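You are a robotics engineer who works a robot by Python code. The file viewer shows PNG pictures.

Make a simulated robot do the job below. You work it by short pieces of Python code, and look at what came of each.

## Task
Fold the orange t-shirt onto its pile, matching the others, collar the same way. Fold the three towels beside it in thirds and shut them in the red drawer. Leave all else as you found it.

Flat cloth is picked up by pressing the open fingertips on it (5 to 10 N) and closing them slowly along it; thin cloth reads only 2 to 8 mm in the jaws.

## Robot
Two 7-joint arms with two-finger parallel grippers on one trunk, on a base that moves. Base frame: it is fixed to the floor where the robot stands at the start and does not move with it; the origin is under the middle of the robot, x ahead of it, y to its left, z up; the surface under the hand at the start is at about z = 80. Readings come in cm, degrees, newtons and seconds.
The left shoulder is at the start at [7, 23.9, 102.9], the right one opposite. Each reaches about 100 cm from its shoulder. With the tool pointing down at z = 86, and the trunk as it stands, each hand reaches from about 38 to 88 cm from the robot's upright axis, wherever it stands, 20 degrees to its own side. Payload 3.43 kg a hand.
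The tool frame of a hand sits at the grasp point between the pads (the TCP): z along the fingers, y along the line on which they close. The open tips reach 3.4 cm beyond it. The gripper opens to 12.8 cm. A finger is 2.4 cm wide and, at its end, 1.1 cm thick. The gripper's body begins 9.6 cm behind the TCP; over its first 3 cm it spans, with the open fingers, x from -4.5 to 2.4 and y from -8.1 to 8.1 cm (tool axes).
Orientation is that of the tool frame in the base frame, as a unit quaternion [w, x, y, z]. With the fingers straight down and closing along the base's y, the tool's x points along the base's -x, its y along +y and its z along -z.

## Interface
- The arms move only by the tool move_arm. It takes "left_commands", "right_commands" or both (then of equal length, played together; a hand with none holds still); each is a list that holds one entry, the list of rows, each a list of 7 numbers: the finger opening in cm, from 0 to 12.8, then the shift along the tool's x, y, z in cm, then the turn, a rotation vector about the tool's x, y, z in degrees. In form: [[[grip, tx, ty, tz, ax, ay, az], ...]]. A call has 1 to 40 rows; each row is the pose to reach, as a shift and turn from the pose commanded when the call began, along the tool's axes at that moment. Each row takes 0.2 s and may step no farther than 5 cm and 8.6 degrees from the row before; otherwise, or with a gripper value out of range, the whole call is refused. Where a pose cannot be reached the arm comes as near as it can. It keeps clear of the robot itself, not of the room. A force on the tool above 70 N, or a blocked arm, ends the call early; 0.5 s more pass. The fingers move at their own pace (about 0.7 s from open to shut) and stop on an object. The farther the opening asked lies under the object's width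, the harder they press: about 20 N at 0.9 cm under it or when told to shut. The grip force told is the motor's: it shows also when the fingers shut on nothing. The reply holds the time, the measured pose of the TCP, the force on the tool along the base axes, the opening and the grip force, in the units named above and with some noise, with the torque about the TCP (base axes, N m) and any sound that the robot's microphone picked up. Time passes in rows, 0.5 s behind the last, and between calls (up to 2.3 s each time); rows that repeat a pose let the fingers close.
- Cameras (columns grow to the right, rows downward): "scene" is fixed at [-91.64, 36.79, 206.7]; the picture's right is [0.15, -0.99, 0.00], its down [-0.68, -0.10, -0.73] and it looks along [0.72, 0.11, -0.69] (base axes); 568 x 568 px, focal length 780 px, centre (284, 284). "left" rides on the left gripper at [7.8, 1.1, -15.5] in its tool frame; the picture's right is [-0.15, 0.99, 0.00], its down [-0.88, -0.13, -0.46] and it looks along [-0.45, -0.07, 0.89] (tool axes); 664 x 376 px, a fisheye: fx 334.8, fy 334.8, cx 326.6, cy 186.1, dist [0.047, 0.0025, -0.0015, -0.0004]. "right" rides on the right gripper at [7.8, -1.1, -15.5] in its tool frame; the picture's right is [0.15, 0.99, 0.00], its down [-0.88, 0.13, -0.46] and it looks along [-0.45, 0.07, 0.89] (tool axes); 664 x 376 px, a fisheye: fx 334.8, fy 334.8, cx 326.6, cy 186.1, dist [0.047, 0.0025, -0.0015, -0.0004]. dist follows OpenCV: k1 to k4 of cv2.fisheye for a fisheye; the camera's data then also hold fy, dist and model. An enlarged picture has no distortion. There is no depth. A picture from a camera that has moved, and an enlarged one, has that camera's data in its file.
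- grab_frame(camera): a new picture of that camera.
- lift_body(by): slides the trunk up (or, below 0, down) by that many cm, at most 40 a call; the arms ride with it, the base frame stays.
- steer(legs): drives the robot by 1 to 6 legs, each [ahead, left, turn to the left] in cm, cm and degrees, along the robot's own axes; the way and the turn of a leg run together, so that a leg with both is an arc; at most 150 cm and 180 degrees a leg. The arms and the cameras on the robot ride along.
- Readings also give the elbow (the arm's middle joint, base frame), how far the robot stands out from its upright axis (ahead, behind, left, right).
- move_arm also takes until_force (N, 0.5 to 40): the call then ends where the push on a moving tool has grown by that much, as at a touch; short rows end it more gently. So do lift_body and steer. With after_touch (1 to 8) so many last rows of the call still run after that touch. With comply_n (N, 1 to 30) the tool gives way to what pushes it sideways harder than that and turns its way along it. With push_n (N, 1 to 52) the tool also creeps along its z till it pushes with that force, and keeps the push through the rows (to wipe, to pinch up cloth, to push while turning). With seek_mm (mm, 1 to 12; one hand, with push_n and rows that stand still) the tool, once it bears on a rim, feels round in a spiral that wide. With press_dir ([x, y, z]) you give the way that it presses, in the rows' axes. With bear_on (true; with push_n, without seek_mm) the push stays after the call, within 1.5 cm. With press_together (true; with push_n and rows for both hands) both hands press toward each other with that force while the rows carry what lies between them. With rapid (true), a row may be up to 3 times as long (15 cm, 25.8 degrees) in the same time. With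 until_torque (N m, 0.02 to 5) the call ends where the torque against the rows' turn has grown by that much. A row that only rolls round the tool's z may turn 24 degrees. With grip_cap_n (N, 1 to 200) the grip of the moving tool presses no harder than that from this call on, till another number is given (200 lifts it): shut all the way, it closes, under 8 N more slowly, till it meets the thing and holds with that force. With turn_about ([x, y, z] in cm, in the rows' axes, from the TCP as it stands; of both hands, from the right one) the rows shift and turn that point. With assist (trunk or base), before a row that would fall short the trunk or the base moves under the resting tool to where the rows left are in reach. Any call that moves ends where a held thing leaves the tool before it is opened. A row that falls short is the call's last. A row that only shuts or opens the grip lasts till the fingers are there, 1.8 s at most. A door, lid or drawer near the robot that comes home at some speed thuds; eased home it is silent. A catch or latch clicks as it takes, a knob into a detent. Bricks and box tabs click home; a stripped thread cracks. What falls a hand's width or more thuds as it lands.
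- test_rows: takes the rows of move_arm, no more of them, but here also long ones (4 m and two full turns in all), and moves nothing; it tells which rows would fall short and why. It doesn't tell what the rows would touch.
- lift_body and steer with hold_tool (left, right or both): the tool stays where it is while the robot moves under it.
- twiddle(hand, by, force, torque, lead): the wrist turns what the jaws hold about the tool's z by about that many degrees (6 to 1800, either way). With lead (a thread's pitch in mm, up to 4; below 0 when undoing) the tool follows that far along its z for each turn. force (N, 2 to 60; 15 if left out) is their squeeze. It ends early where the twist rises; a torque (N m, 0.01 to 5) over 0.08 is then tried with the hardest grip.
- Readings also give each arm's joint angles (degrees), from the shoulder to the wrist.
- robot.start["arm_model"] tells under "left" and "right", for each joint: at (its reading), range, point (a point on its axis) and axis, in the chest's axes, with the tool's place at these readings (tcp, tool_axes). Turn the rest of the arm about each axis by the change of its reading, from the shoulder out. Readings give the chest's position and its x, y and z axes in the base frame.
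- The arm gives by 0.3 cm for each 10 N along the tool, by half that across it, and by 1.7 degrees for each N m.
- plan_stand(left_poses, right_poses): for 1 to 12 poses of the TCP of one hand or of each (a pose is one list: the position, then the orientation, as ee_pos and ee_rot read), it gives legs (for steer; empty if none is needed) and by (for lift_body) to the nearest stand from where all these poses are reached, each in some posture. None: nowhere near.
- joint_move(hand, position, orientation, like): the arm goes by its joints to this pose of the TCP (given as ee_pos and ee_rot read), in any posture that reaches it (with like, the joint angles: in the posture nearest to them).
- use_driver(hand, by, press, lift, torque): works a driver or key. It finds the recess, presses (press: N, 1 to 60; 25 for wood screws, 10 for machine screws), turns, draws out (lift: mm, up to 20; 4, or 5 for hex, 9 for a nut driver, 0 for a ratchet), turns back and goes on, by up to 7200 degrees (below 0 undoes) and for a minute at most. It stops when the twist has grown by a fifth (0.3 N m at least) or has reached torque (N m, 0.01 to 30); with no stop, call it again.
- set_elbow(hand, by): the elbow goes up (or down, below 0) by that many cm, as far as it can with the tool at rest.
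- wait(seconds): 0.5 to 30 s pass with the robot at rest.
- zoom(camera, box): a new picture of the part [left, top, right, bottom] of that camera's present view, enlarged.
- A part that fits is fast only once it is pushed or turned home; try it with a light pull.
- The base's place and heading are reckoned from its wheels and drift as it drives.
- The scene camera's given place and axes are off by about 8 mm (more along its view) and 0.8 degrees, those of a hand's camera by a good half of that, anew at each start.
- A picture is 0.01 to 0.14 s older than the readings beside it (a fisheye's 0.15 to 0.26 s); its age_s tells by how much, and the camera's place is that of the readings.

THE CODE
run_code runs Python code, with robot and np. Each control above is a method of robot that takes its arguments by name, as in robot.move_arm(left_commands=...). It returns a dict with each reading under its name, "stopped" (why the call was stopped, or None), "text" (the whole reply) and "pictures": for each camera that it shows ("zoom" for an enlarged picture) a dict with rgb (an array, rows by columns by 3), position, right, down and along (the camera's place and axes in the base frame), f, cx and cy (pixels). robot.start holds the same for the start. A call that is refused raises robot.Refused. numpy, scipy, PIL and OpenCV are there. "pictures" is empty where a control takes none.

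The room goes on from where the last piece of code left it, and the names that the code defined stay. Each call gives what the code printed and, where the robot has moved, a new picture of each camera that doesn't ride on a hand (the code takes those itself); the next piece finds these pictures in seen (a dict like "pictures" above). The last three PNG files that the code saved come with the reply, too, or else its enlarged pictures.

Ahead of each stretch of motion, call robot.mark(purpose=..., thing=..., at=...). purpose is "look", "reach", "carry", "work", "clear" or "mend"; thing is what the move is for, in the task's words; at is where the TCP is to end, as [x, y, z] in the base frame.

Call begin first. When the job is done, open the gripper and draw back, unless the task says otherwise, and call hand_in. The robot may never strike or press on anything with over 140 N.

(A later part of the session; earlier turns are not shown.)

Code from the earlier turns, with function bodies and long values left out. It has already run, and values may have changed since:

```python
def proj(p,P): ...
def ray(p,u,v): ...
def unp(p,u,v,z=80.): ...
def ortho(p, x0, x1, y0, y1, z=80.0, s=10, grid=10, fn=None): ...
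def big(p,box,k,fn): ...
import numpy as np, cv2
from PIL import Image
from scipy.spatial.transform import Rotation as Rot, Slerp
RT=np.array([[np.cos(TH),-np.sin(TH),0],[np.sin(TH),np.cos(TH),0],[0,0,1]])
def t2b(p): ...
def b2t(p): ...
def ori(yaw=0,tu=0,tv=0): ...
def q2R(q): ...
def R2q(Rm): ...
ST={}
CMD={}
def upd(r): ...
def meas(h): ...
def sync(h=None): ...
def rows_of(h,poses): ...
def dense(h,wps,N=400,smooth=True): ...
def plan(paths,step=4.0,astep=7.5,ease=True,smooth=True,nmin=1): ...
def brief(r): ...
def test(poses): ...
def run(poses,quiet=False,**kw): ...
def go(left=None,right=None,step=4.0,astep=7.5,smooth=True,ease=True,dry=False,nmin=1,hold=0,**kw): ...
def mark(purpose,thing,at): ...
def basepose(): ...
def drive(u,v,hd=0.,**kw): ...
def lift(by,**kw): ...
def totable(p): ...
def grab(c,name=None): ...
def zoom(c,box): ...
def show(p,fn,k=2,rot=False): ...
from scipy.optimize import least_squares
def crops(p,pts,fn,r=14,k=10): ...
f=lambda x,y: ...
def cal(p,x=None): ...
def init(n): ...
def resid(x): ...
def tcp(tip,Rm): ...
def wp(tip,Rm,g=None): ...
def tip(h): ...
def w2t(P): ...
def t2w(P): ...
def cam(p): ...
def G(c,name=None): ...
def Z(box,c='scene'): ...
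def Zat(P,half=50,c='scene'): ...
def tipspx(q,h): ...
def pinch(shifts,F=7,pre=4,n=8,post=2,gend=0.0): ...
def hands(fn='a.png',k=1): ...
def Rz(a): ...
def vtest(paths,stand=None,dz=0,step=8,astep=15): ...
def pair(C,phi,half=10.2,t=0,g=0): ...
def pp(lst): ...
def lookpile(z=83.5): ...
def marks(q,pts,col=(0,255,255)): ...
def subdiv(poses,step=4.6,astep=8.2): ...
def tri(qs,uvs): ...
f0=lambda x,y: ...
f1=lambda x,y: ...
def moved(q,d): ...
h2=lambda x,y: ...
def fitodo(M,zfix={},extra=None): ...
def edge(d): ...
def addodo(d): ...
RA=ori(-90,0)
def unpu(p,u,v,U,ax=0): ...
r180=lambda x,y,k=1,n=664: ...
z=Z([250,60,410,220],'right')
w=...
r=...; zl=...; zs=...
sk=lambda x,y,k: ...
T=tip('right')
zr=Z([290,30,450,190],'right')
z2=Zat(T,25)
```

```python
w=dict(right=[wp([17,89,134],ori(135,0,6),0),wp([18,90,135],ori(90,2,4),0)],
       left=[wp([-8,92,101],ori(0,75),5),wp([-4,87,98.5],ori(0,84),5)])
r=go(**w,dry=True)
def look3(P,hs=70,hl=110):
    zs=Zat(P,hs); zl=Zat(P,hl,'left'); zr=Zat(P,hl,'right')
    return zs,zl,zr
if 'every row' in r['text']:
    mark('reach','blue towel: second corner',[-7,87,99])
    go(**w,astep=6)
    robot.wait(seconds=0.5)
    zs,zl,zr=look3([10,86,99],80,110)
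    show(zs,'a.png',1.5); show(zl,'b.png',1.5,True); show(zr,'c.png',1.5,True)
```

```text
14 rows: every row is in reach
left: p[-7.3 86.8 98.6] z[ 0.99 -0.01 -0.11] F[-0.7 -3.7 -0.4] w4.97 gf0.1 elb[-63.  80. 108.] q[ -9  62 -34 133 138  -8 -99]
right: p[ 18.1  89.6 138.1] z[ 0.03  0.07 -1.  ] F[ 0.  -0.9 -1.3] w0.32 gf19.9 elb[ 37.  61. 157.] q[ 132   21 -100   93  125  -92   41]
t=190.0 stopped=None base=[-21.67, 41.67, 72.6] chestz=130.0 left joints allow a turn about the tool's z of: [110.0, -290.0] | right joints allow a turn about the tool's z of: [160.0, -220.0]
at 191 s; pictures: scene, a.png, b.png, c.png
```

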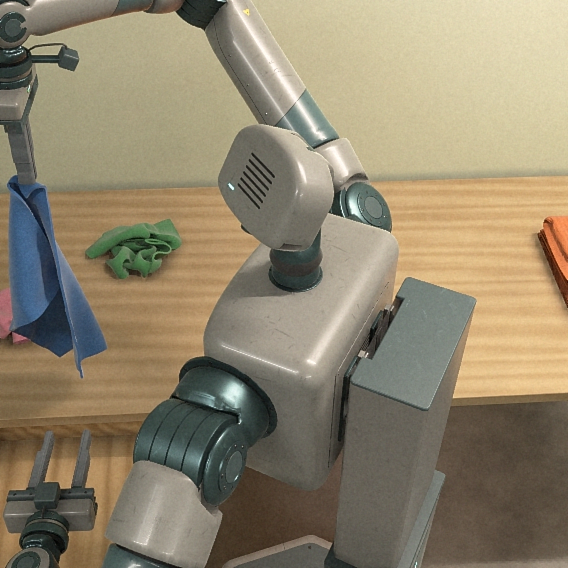

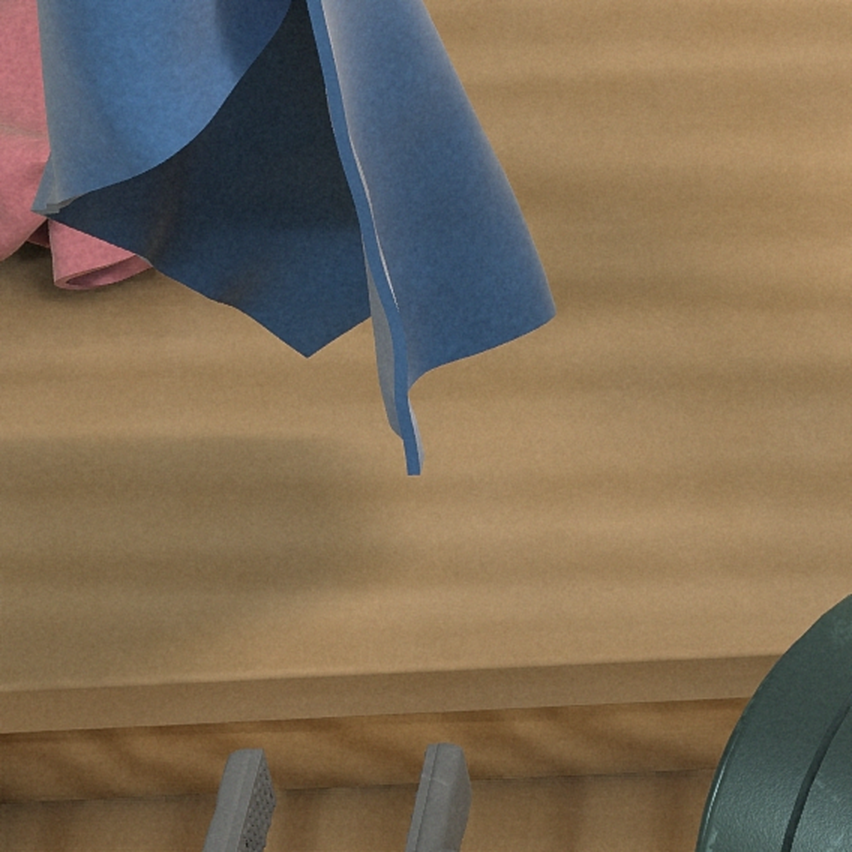

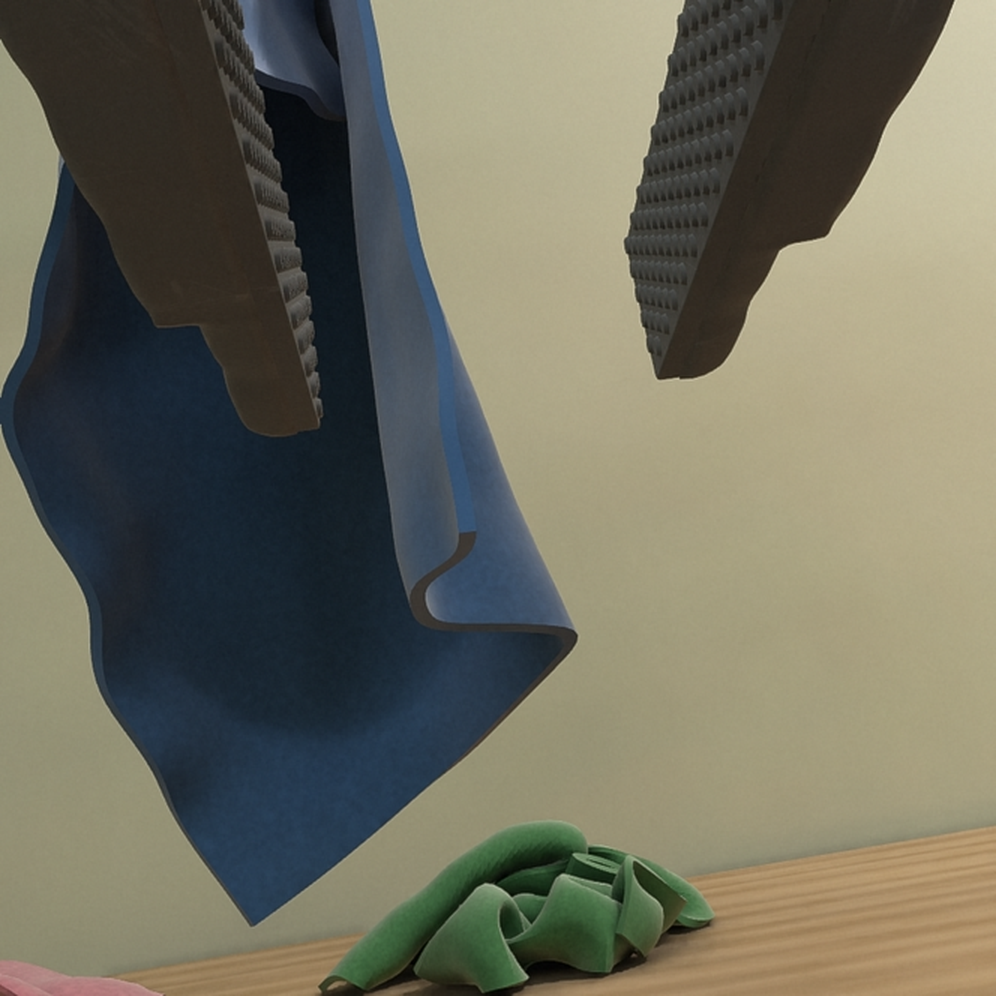

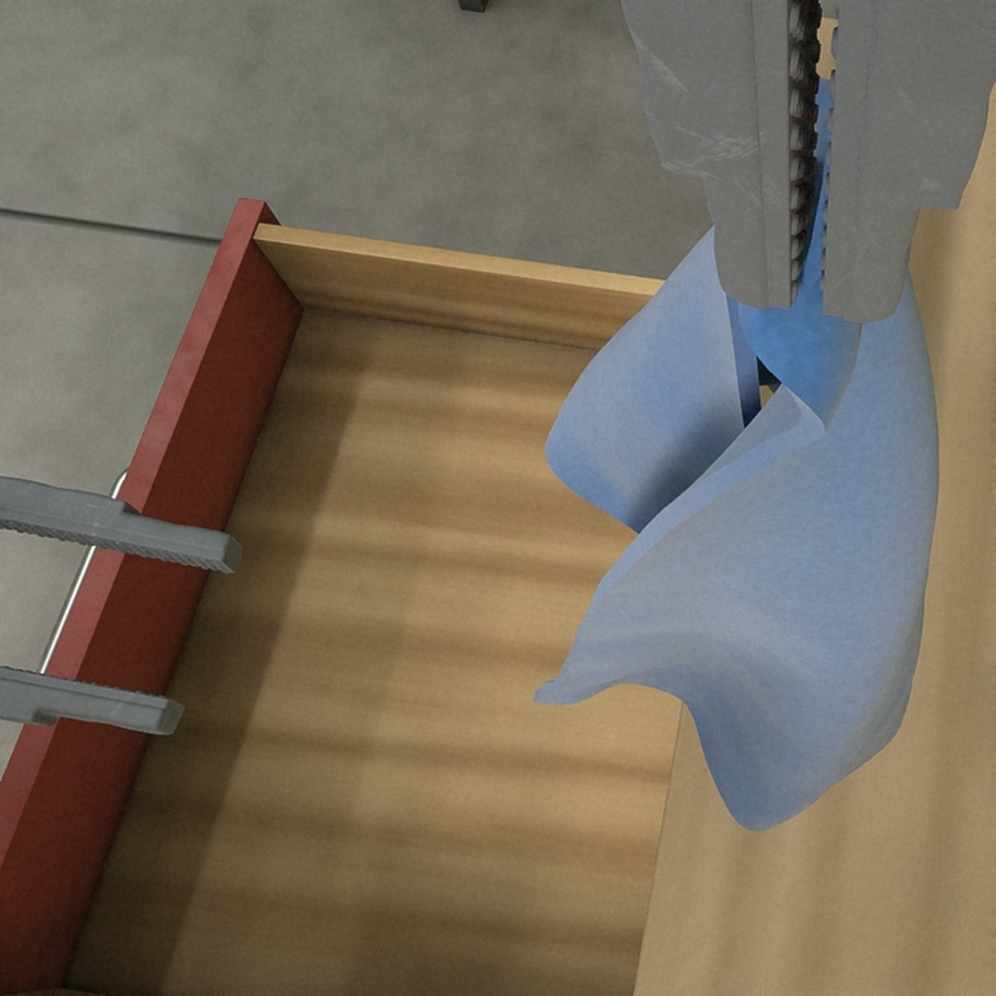

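```python
print(tri([zs,zl,zr],[sk(414,473,1.5),r180(467,533,1.5),r180(537,695,1.5)]))
print(tri([zl,zr],[r180(467,533,1.5),r180(537,695,1.5)]))
print('bulge',tri([zl,zr],[r180(575,637,1.5),r180(752,830,1.5)]))
print('bend',tri([zl,zr],[r180(418,605,1.5),r180(660,686,1.5)]))
print('D',tri([zs,zl],[sk(307,356,1.5),r180(252,924,1.5)]))
print(tip('right'),tip('left'))
```

```text
(array([ 9.50758687, 86.80343815, 97.21436296]), np.float64(0.04262281139246235))
(array([ 9.50999838, 86.79704331, 97.21398749]), np.float64(0.03621480033190132))
bulge (array([18.72741854, 83.59463843, 95.01886215]), np.float64(0.08896928031212875))
bend (array([14.15250666, 88.1006352 , 96.15026104]), np.float64(0.1272196640942012))
D (array([22.95231812, 94.34884509, 88.30529184]), np.float64(0.165416793989497))
[ 18.18032459  89.85565119 134.67006132] [-3.87929223 86.73716364 98.2377562 ]
at 191 s; pictures: none, as the robot has not moved
```

```python
def nrm(v): v=np.asarray(v,float); return v/np.linalg.norm(v)
def frame(z,x):
    z=nrm(z); x=np.asarray(x,float); x=nrm(x-z*(x@z)); return np.stack([x,np.cross(z,x),z],1)
C=np.array([9.5,86.8,97.2]); Rg=frame([0.94,0.2,-0.21],[-0.22,-0.08,-0.97])
Pg=C+2.4*Rg[:,2]-1.4*Rg[:,0]
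w=dict(left=[wp(Pg-6*Rg[:,2],Rg,4.5),wp(Pg,Rg,4)])
r=go(**w,dry=True)
if 'every row' in r['text']:
    mark('reach','blue towel: second corner',tcp(Pg,Rg))
    ps=plan(w,step=3); p,Rm,_=ps['left'][-1]; ps['left']+=[(p,Rm,2),(p,Rm,0),(p,Rm,0)]
    run(ps)
    zs,zl,zr=look3(Pg,50,70)
    Image.fromarray(np.hstack([cv2.resize(zs['rgb'],(664,664)),zl['rgb'][::-1,::-1]])).save('a.png')
```

```text
6 rows: every row is in reach
left: p[ 8.9 86.4 98.5] z[ 0.96  0.19 -0.22] F[-1.3 -3.3 -0.7] w0.3 gf19.6 elb[-45.  94. 105.] q[  39   45  -85  135  155   40 -107]
right: p[ 18.2  89.6 138.1] z[ 0.03  0.07 -1.  ] F[ 0.2 -0.9 -0.8] w0.32 gf19.8 elb[ 37.  61. 157.] q[ 132   21 -100   93  125  -92   41]
t=196.6 stopped=None base=[-21.67, 41.67, 72.6] chestz=130.01 left joints allow a turn about the tool's z of: [110.0, -290.0]
at 197 s; pictures: scene, a.png
```

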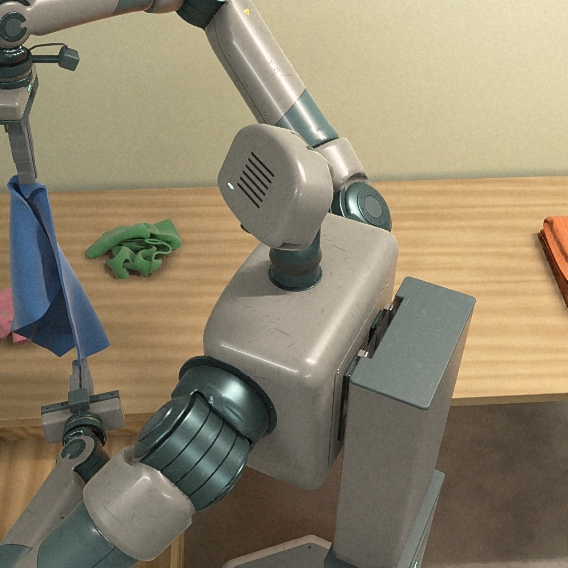

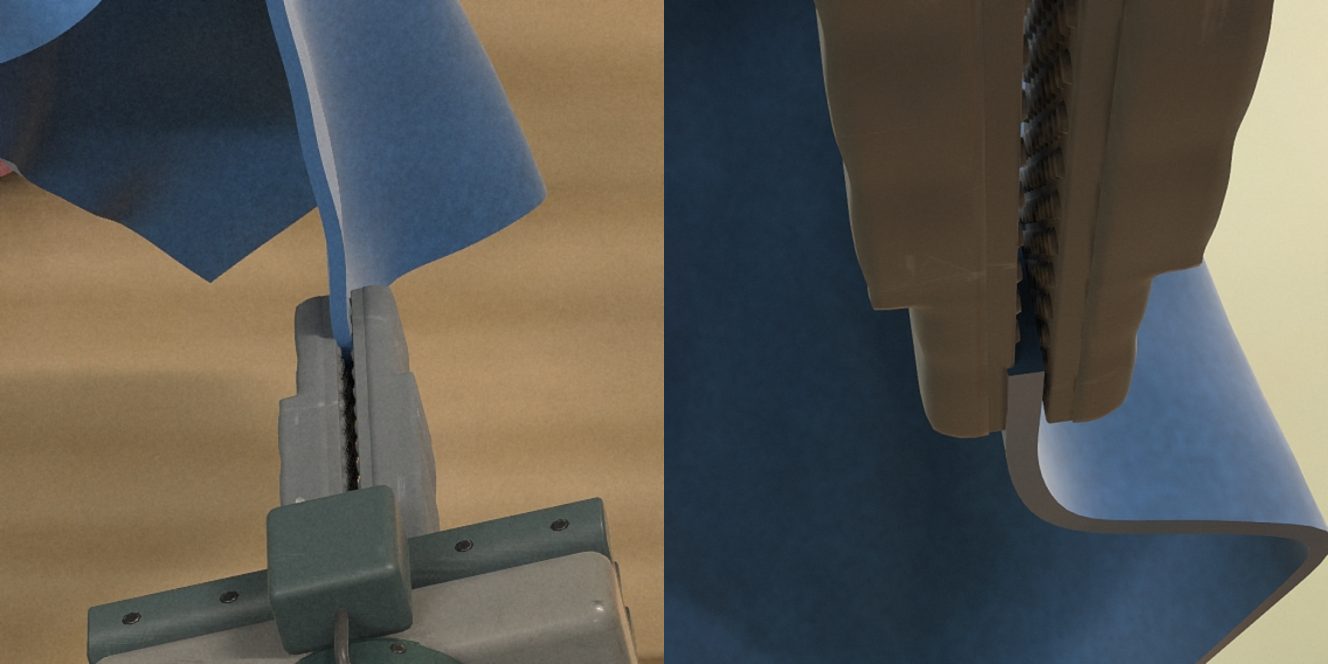

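```python
mark('carry','blue towel: spread it out',[48,76,114])
r=drive(-27,54,15); print(r['text'][-200:])
print(tip('left'),tip('right'),meas('left')[1].round(2),meas('right')[1].round(2))
w=dict(left=[wp([29,76,101],ori(-40,45,-25),0),wp([40,88,108],ori(-70,32,-10),0),wp([48,94.3,111],ori(-90,25,0),0)],
       right=[wp([33,61,131],ori(10,8,8),0),wp([42,58,121],ori(-30,15,18),0),wp([48,57.7,111],ori(-68,22,28),0)])
ps=plan(w,step=3.5,astep=7)
print(np.round([np.linalg.norm((a[0]+3.4*a[1][:,2])-(b[0]+3.4*b[1][:,2])) for a,b in zip(ps['left'],ps['right'])],1))
r=test(ps)
```

```text
left: p[18.  67.  98.5] z[ 0.81 -0.55 -0.22] F[-2.8 -1.8 -1.1] w0.3 gf19.5 elb[-14. 111. 105.] q[  39   45  -85  135  155   40 -107]
right: p[ 26.7  62.5 138. ] z[ 0.07  0.03 -1.  ] F[-0.6 -0.3 -1.2] w0.32 gf20.3 elb[ 19.  29. 157.] q[ 132   21 -100   93  125  -92   41]
t=199.3 stopped=None base=[-37.14, 47.14, 27.0] chestz=130.01 
base(table) [-27.   53.6  15.5]
 x, y, heading: [-37.14, 47.14, 27.0]
stands out: [59.0, 30.0, 59.0, 44.0]
chest position: [-36.71, 47.5, 130.01]
chest axes: [[0.892, 0.452, -0.0039], [-0.452, 0.892, -0.0002], [0.0034, 0.0019, 1.0]]
[20.73977703 65.10541135 97.74179864] [ 26.91674395  62.6327886  134.64941708] [[-0.2   0.55  0.81]
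 [ 0.09  0.83 -0.55]
 [-0.98 -0.03 -0.22]] [[-0.71 -0.7   0.07]
 [-0.7   0.72  0.03]
 [-0.07 -0.03 -1.  ]]
[37.1 36.4 35.6 34.8 34.1 33.5 32.7 32.1 31.9 32.  32.4 32.9 33.4 34.1
 34.8 35.6 36.3 36.6]
18 rows: left hand would fall short: row 5, 6, 7, 8, 9, 10, 11, 12, 13, 14, 15, 16, 17, 18 (row 5: joint 3, 5 at its end (1 is at the shoulder); short by 0.7 cm and 2.0 degrees; another posture of the arm reaches the last pose; with assist the robot looks for a place from which the rows are in reach)
at 199 s; pictures: scene
```

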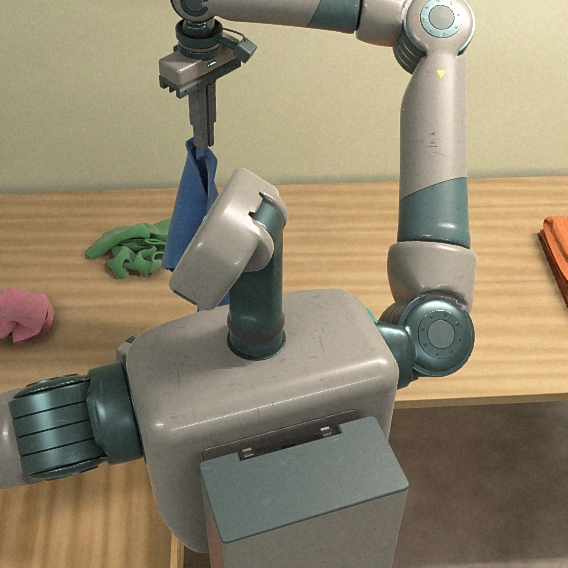

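```python
AM=robot.start['arm_model']
def chest():
    A=np.array(ST['chest axes']).T; U,_,Vt=np.linalg.svd(A)
    return b2t(ST['chest position']), RT.T@(U@Vt)
def fkc(h,q):
    m=AM[h]; Rm=np.eye(3); t=np.zeros(3); pts=[]; axs=[]
    for i in range(7):
        a=nrm(m['axis'][i]); p=np.array(m['point'][i]); pts.append(Rm@p+t); axs.append(Rm@a)
        Ri=Rot.from_rotvec(a*np.radians(q[i]-m['at'][i])).as_matrix()
        t=Rm@(p-Ri@p)+t; Rm=Rm@Ri
    T=np.array(m['tool_axes']).T; U,_,Vt=np.linalg.svd(T)
    return Rm@np.array(m['tcp'])+t,Rm@(U@Vt),np.array(pts),np.array(axs)
def fk(h,q,ch=None):
    c,A=ch or chest(); p,Rm,pts,axs=fkc(h,q); return c+A@p,A@Rm,pts@A.T+c
def ik(h,p,Rm,q0,ch=None,wq=0.01):
    lo,hi=np.array(AM[h]['range']).T; q0=np.clip(np.array(q0,float),lo+1,hi-1)
    def f(q):
        a,B,_=fk(h,q,ch); return np.r_[a-p,np.degrees(Rot.from_matrix(Rm.T@B).as_rotvec())*0.3,(q-q0)*wq]
    s=least_squares(f,q0,bounds=(lo,hi)); return s.x,np.abs(s.fun[:6]).max()
for h in('left','right'):
    p,Rm,pts=fk(h,ST[h+'_joint angles']); print(p-meas(h)[0],np.degrees(Rot.from_matrix(Rm.T@meas(h)[1]).magnitude()),pts[3],b2t(ST[h+'_elbow']))
q0=np.array(ST['left_joint angles']); pe,Re,_=w['left'][-1]
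q1,e=ik('left',pe,Re,[95,30,-100,70,100,-65,-60]); print(q1.round(),e)
for s in np.linspace(0,1,9):
    p,Rm,pts=fk('left',q0+(q1-q0)*s); print((p+3.4*Rm[:,2]).round(1),Rm[:,2].round(2),Rm[:,0].round(2))
```

```text
[-0.2199662  -0.19802538  0.13408043] 0.23914042544044878 [-13.96297396 111.00076468 104.88187862] [-14.12435152 111.1472568  104.8       ]
[-0.33380125 -0.32802849  0.21828452] 0.200642680571535 [ 19.44599602  28.41188742 157.05610594] [ 19.29484321  28.62794134 157.1       ]
[ 102.   30. -103.   74.   89.  -64.  -60.] 0.005375319596456376
[20.5 64.9 97.9] [ 0.81 -0.55 -0.22] [-0.2   0.1  -0.98]
[ 24.5  62.7 100.9] [ 0.74 -0.66 -0.1 ] [-0.01  0.13 -0.99]
[ 27.3  61.1 102.5] [ 0.63 -0.77 -0.08] [ 0.13  0.21 -0.97]
[ 29.9  60.8 102.5] [ 0.51 -0.84 -0.16] [ 0.25  0.32 -0.92]
[ 32.9  62.5 101.5] [ 0.42 -0.85 -0.32] [ 0.32  0.46 -0.83]
[ 36.7  66.9 100.6] [ 0.37 -0.77 -0.52] [ 0.34  0.64 -0.69]
[ 41.2  74.  101.1] [ 0.38 -0.59 -0.72] [ 0.31  0.81 -0.5 ]
[ 45.3  83.5 104.3] [ 0.4  -0.32 -0.86] [ 0.2   0.95 -0.26]
[ 48.   94.3 111. ] [ 0.42 -0.   -0.91] [ 0.  1. -0.]
at 199 s; pictures: none, as the robot has not moved
```

```python
def jpath(h,q1,n,end=None):
    q0=np.array(ST[h+'_joint angles']); out=[]
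    p0,R0_,_=fk(h,q0); dp=CMD[h][0]-p0; dR=Rot.from_matrix(CMD[h][1]@R0_.T).as_rotvec()
    for s in np.arange(1,n+1)/n:
        p,Rm,_=fk(h,q0+(q1-q0)*s); out.append((p+dp*(1-s),Rot.from_rotvec(dR*(1-s)).as_matrix()@Rm,None))
    return out
Lw=jpath('left',q1,8)
Rt=[(29,61.5,133.5),(31,60,132),(33,58.5,130.5),(35.5,57,128),(38.5,56,125),(42,56,121),(45.5,56.8,116),(48,57.7,111)]
Rw=[wp(p,ori(44-112*(i+1)/8,22*(i+1)/8,28*(i+1)/8),0) for i,p in enumerate(Rt)]
ps=plan({'left':Lw,'right':Rw},step=3.5,astep=7)
dist=lambda ps:np.round([np.linalg.norm((a[0]+3.4*a[1][:,2])-(b[0]+3.4*b[1][:,2])) for a,b in zip(ps['left'],ps['right'])],1)
print(dist(ps)); r=test(ps)
```

```text
[36.3 34.2 32.4 30.8 29.6 28.9 28.3 27.8 27.3 27.  26.9 26.8 26.7 27.
 27.5 28.2 29.4 31.1 33.1 35.5 36.6]
21 rows: every row is in reach
at 202 s; pictures: scene
```

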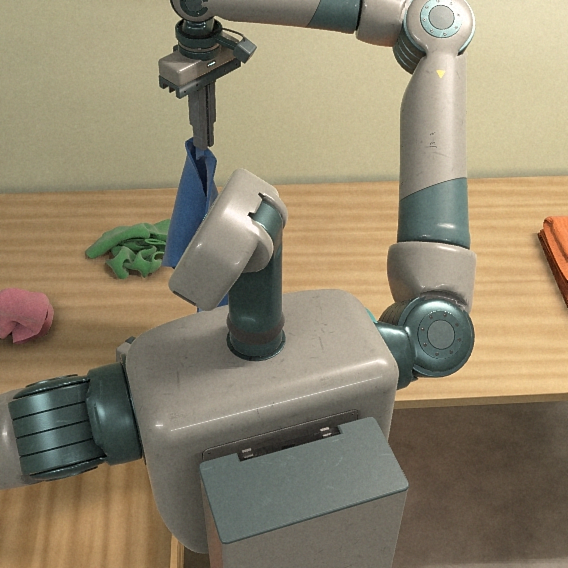

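```python
mark('carry','blue towel: spread it out',[47,76,114])
run(ps)
l,r=hands(k=1)
show(Z([0,120,300,420]),'b.png',1.6)
```

```text
left: p[ 46.5  94.3 114.1] z[ 0.42 -0.   -0.91] F[-0.1 -0.7 -1.4] w0.3 gf20.4 elb[  5. 105. 143.] q[ 112   27 -123   76  103  -52  -60]
right: p[ 46.7  56.1 113.8] z[ 0.36  0.46 -0.81] F[-0.4 -1.   0.5] w0.28 gf20.3 elb[ 24.  16. 144.] q[ 116   40 -124  103   89  -37  149]
t=206.6 stopped=None base=[-37.15, 47.14, 27.0] chestz=130.06 left joints allow a turn about the tool's z of: [110.0, -240.0] | right joints allow a turn about the tool's z of: [30.0, -320.0]
at 207 s; pictures: scene, a.png, b.png
```

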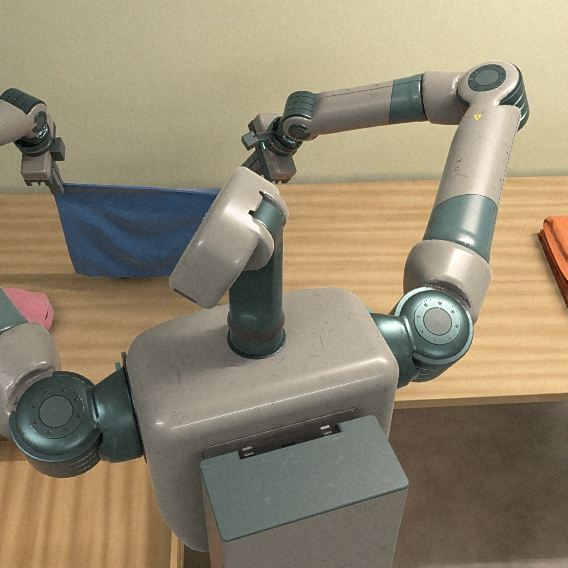

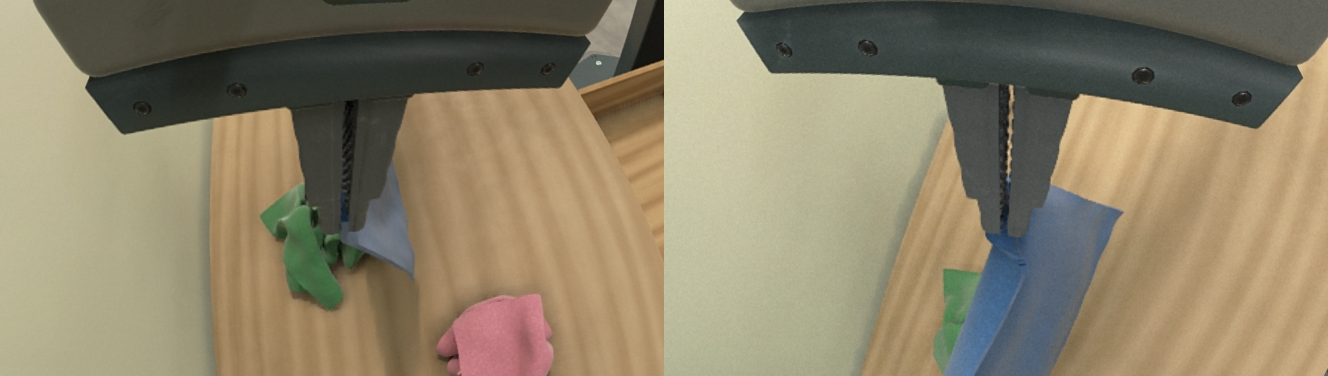

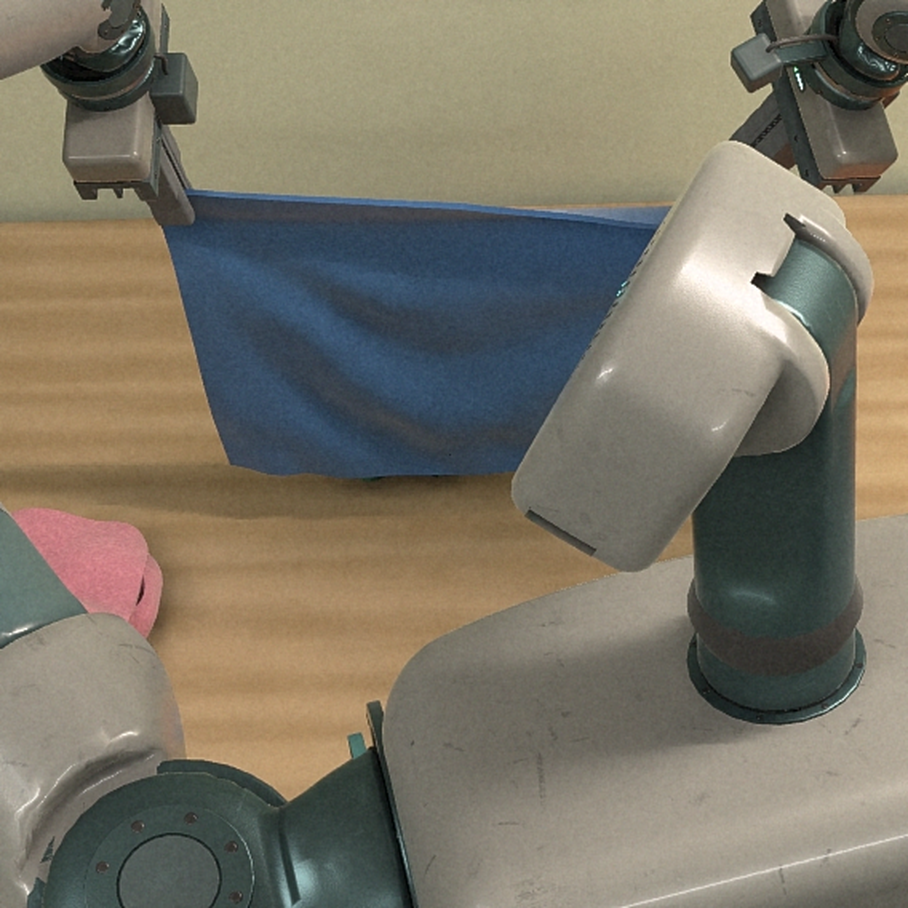

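```python
seq=[((47.5,107.5),25),((44,103),28),((34,93.5),35),((25,86),42),((20.3,82.8),45)]
w=dict(left=[wp([u,94.3,z],ori(-90,t),0) for (u,z),t in seq],right=[wp([u,57.7,z],ori(-68-(t-25)*0.5,t-4,28-(t-25)*.5),0) for (u,z),t in seq])
ps=plan(w,step=2.8)
for h in ps:
    p,Rm,_=ps[h][-1]
    ps[h]+=[(p+[0,0,.4],Rm,1.5),(p+[0,0,.6],Rm,2.5),(p+[-0.7,0,1],Rm,2.5),(p+[-2,0,2.4],Rm,2.5),(p+[-3,0,5],Rm,3)]
r=test(ps)
if 'every row' in r['text']:
    mark('carry','blue towel: lay it flat',[18,76,85])
    run(ps)
    l,r=hands(k=1)
    a=ortho(l,10,60,45,105,z=80.4,s=11,grid=5); b=ortho(r,10,60,45,105,z=80.4,s=11,grid=5)
    Image.fromarray(np.hstack([a,b])).save('c.png')
```

```text
21 rows: every row is in reach
left: p[14.9 94.3 90.2] z[ 0.71  0.01 -0.71] F[-0.8  0.7 -1.6] w2.97 gf0.0 elb[-17. 120. 123.] q[  75   64 -120  134    1  -56    1]
right: p[15.1 56.8 90.2] z[ 0.64  0.28 -0.71] F[-1.2 -2.2 -0.4] w3.04 gf0.0 elb[-5. 21. 90.] q[  5  21 -54 143 -17 -97 146]
t=215.1 stopped=None base=[-37.15, 47.14, 27.0] chestz=130.04 left joints allow a turn about the tool's z of: [190.0, -290.0] | right joints allow a turn about the tool's z of: [60.0, -360.0]
at 215 s; pictures: scene, a.png, c.png
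```

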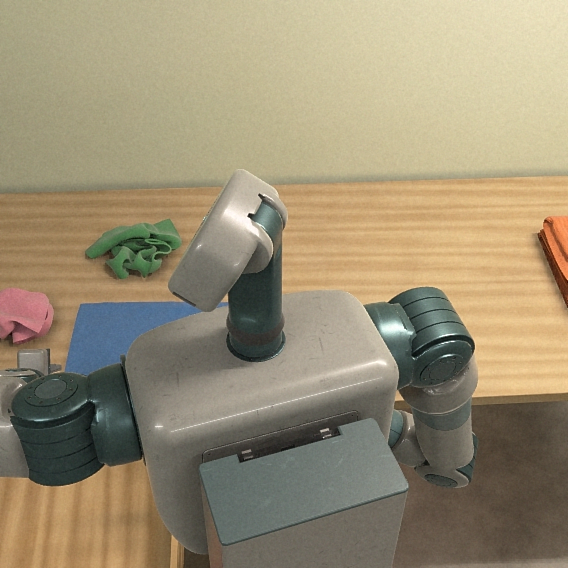

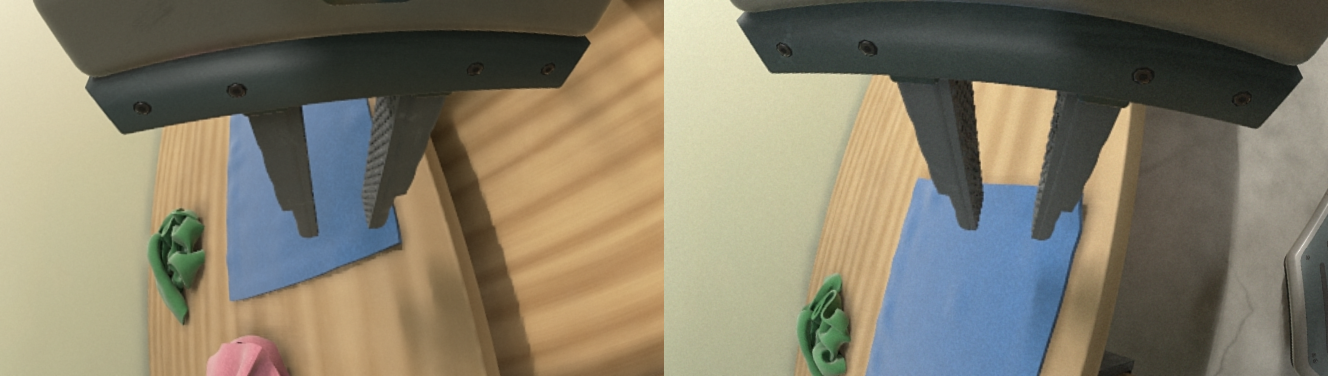

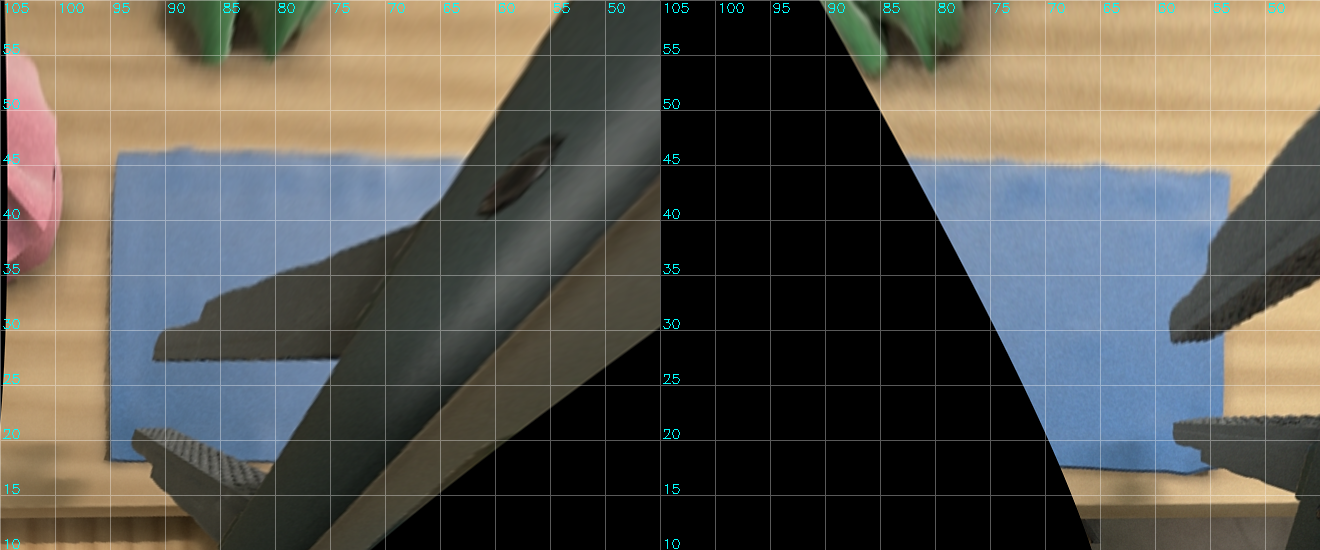

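```python
def jmove(h,P,Rm,like=None):
    kw={} if like is None else dict(like=[float(x) for x in like])
    r=robot.joint_move(hand=h,position=[float(x) for x in t2b(P)],orientation=[float(x) for x in R2q(RT@Rm)],**kw); upd(r); sync(h); brief(r); return r
Al=ori(0); Ar=ori(180)
pe=tcp([42.5,56,90],Ar)
q1,e=ik('right',pe,Ar,[85,30,-100,70,90,-75,-100]); print(q1.round(),e)
q0=np.array(ST['right_joint angles'])
for s in np.linspace(0,1,7):
    p,Rm,pts=fk('right',q0+(q1-q0)*s); print((p+3.4*Rm[:,2]).round(1),Rm[:,2].round(2),pts[3].round(0))
Rw=jpath('right',q1,8)
Lw=[wp(np.array([17.3,94.3,87.8])*(1-s)+np.array([19,56.5,88])*s+[0,0,6*np.sin(np.pi*s)],ori(-90*(1-s),45*(1-s)),3+1.8*s) for s in np.arange(1,9)/8]
Rw=[(p,Rm,4.8) for p,Rm,_ in Rw]
ps=plan({'left':Lw,'right':Rw},step=4,astep=8.2); r=test(ps)
```

```text
[  85.   27. -102.   81.   87.  -75. -110.] 0.0032734455504272956
[17.  57.6 87.9] [ 0.65  0.29 -0.71] [-5. 21. 89.]
[17.5 64.1 83.8] [ 0.49  0.36 -0.79] [ 3. 23. 92.]
[19.1 66.3 80.1] [ 0.34  0.32 -0.88] [11. 25. 96.]
[22.7 65.2 78. ] [ 0.22  0.2  -0.95] [ 18.  26. 102.]
[28.3 62.2 78.7] [ 0.12  0.07 -0.99] [ 23.  27. 109.]
[35.1 58.8 82.6] [ 0.05 -0.01 -1.  ] [ 27.  27. 117.]
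[42.5 56.  90. ] [-0. -0. -1.] [ 28.  27. 126.]
33 rows: left hand would fall short: row 26, 27, 28, 29, 30, 31 (row 26: the arm would meet the other arm; short by 1.7 cm and 4.0 degrees; another posture of the arm reaches the last pose; with assist the robot looks for a place from which the rows are in reach)
right hand would fall short: row 23, 24, 25, 26, 27, 28, 29, 30, 31, 32, 33 (row 23: the arm would meet the robot's body; short by 0.5 cm and 126.0 degrees; another posture of the arm reaches the last pose; with assist the robot looks for a place from which the rows are in reach)
at 215 s; pictures: scene
```

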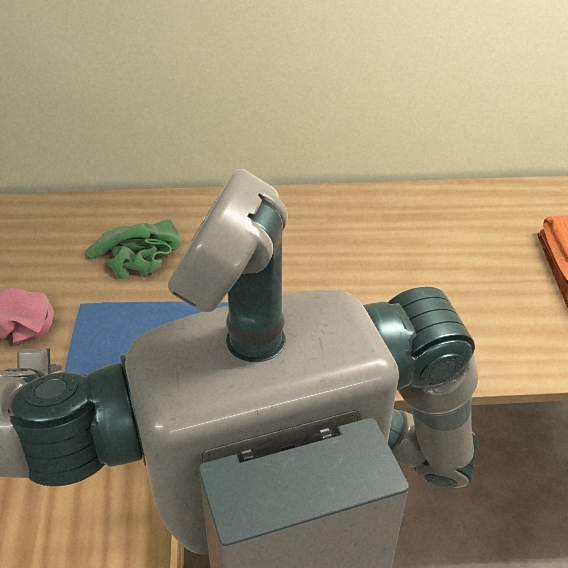

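```python
def rows_of(h,poses):
    p0,R0_=CMD[h]; out=[]; prev=np.zeros(3)
    for p,Rm,g in poses:
        rv=Rot.from_matrix(R0_.T@Rm).as_rotvec(); n=np.linalg.norm(rv)
        if n>1e-6:
            alt=rv*(1-2*np.pi/n)
            if np.linalg.norm(alt-prev)<np.linalg.norm(rv-prev): rv=alt
        prev=rv
        out.append([float(np.clip(g,0,12.8))]+[float(x) for x in R0_.T@(np.asarray(p)-p0)]+[float(x) for x in np.degrees(rv)])
    return out
# first part: up to half a turn
Rw=[wp([26,57,92],ori(-50,32,10),3.5),wp([34,56.5,94],ori(-15,15,4),4),wp([40,56,94],ori(25,3,0),4.8)]
Lw=[wp([18,88,92],ori(-70,33),3.5),wp([19,78,94],ori(-45,18),4),wp([19,68,93],ori(-20,6),4.8)]
ps=plan({'left':Lw,'right':Rw},step=4,astep=8.2); r=test(ps)
```

```text
15 rows: every row is in reach
at 215 s; pictures: scene
```

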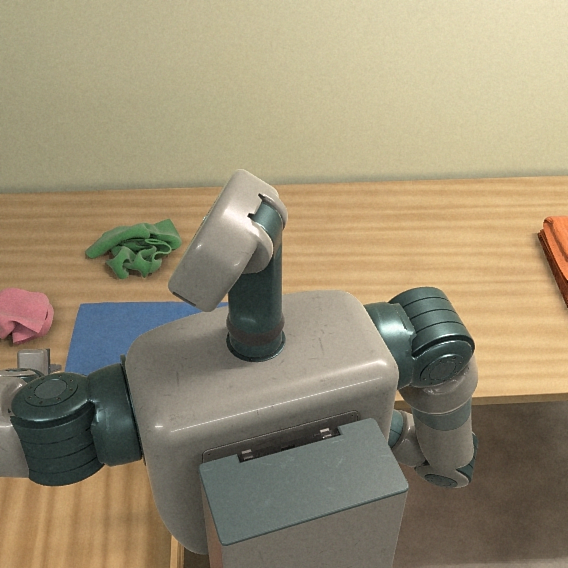

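```python
mark('reach','blue towel: both corners of a short edge',[31,56,90])
run(ps,quiet=True)
w=dict(right=[wp([42,56,92],ori(100),4.8),wp([42.8,56.3,87],Ar,4.8)],left=[wp([19,61,91],ori(-8,2),4.8),wp([19,56.8,87],Al,4.8)])
ps=plan(w,step=4,astep=8.3); r=test(ps)
if 'every row' in r['text']:
    run(ps)
    l,r=hands(k=1)
    a=ortho(l,10,50,40,80,z=80.5,s=16,grid=5); b=ortho(r,10,50,40,80,z=80.5,s=16,grid=5)
    Image.fromarray(np.hstack([a,b])).save('c.png')
```

```text
20 rows: every row is in reach
left: p[19.  56.7 90.4] z[ 0.  0. -1.] F[ 0.1 -0.   0.1] w4.88 gf0.1 elb[ 13.  90. 117.] q[ 72   5 -96 104  71 -88  85]
right: p[42.8 56.3 90.5] z[ 0.  0. -1.] F[0.  0.1 0.9] w4.74 gf0.0 elb[ 27.  26. 118.] q[  72   27  -83   80   74  -85 -112]
t=224.1 stopped=None base=[-37.15, 47.14, 27.0] chestz=130.03 left joints allow a turn about the tool's z of: [260.0, -100.0] | right joints allow a turn about the tool's z of: [300.0, -60.0]
at 224 s; pictures: scene, a.png, c.png
```

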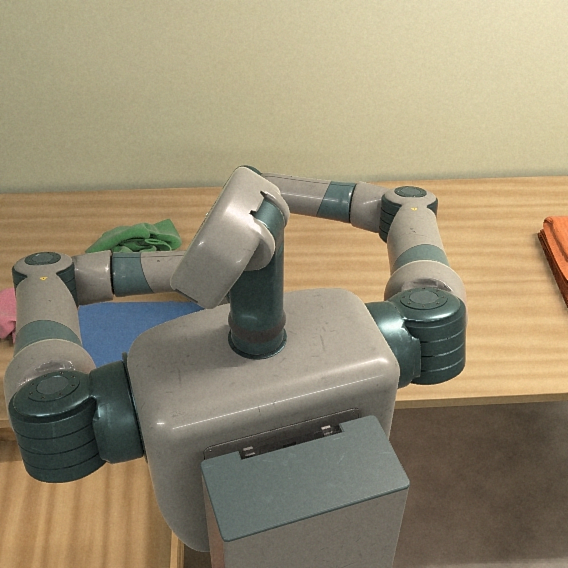

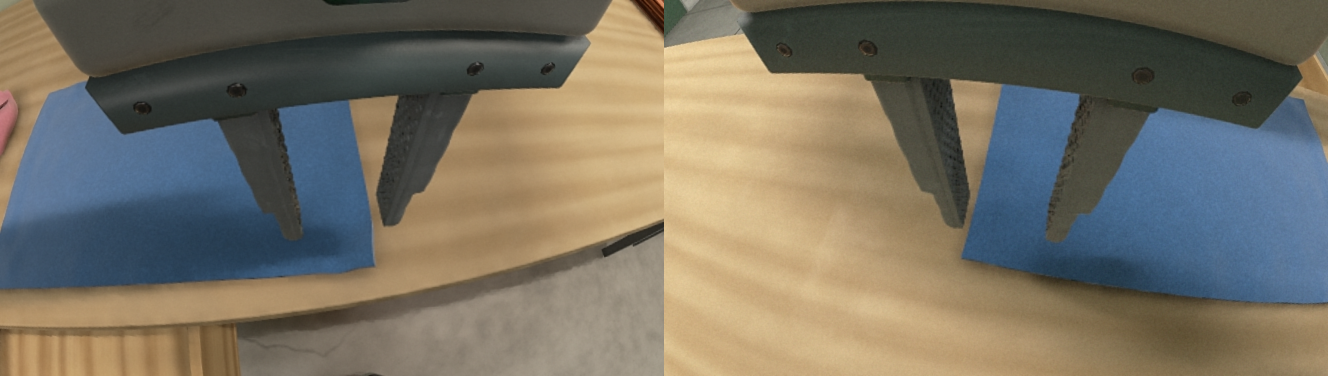

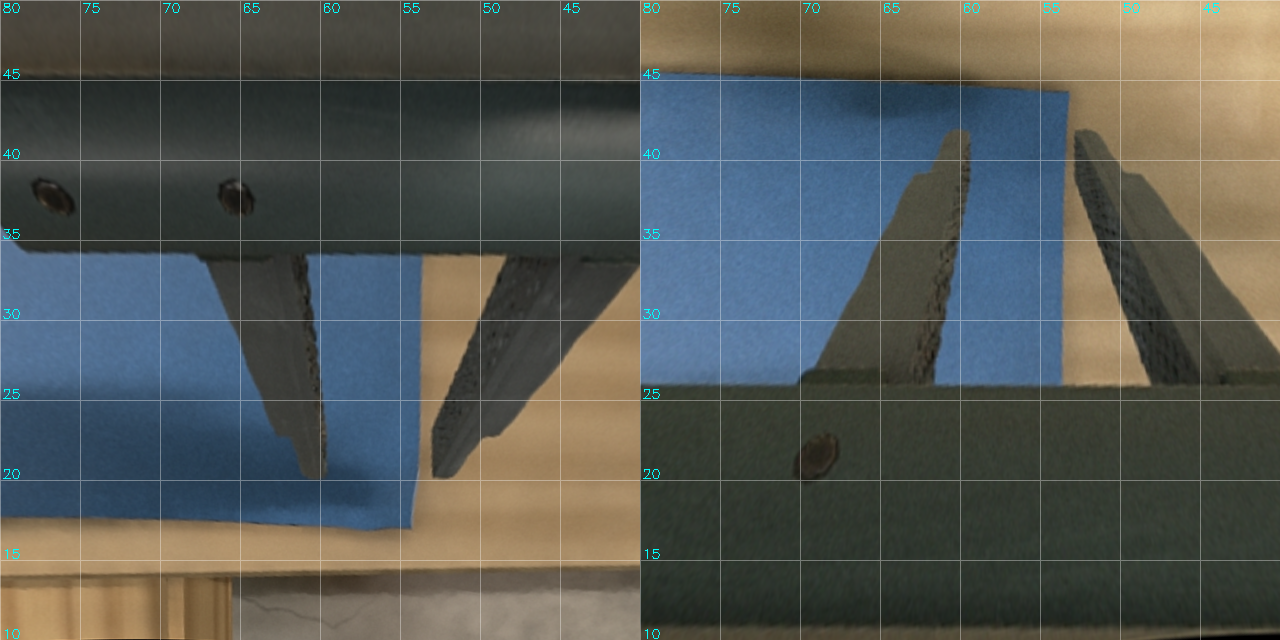

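```python
go(left=[wp([18.6,56.7,81.1],Al,4.5)],right=[wp([42.7,56.0,81.1],Ar,4.5)],step=3,quiet=True)
mark('work','blue towel: pinch both corners',[30.6,58,84])
pinch({'left':[0,1.7,0],'right':[0,1.7,0]},F=7,n=6,post=2)
mark('carry','blue towel',[30.6,74,104])
seq=[(59.5,84.5),(66,93),(74,101)]
go(left=[wp([18.7,v+.3,z],Al,0) for v,z in seq],right=[wp([42.7,v-.3,z],Ar,0) for v,z in seq],step=3)
l,r=hands(k=1)
zl=Z([180,20,460,300],'left'); zr=Z([200,20,480,300],'right')
Image.fromarray(np.hstack([zl['rgb'][::-1,::-1],zr['rgb'][::-1,::-1]])).save('b.png')
```

```text
left: p[18.6 58.3 83.8] z[ 0. -0. -1.] F[-0.1 -2.8  6.5] w0.81 gf2.0 elb[ 11.  91. 113.] q[  67    7 -100  101   65  -83   83]
right: p[42.7 57.6 83.8] z[ 0.  0. -1.] F[ 0.6 -2.3  6.8] w0.83 gf2.6 elb[ 26.  29. 114.] q[  67   24  -84   73   71  -80 -114]
t=227.8 stopped=None base=[-37.15, 47.14, 27.0] chestz=130.05 left joints allow a turn about the tool's z of: [260.0, -110.0] | right joints allow a turn about the tool's z of: [320.0, -60.0]
left: p[ 18.7  74.3 104.2] z[-0.  0. -1.] F[ 0.   0.1 -0.4] w0.46 gf19.3 elb[  7. 106. 126.] q[ 84  28 -86 119  86 -94  76]
right: p[ 42.6  73.9 104.1] z[ 0. -0. -1.] F[-0.3  0.1 -0.1] w0.46 gf18.8 elb[ 27.  43. 126.] q[  83    5  -79   61   79  -95 -110]
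t=231.3 stopped=None base=[-37.15, 47.14, 27.0] chestz=130.02 left joints allow a turn about the tool's z of: [240.0, -100.0] | right joints allow a turn about the tool's z of: [290.0, -60.0]
at 232 s; pictures: scene, a.png, b.png
```

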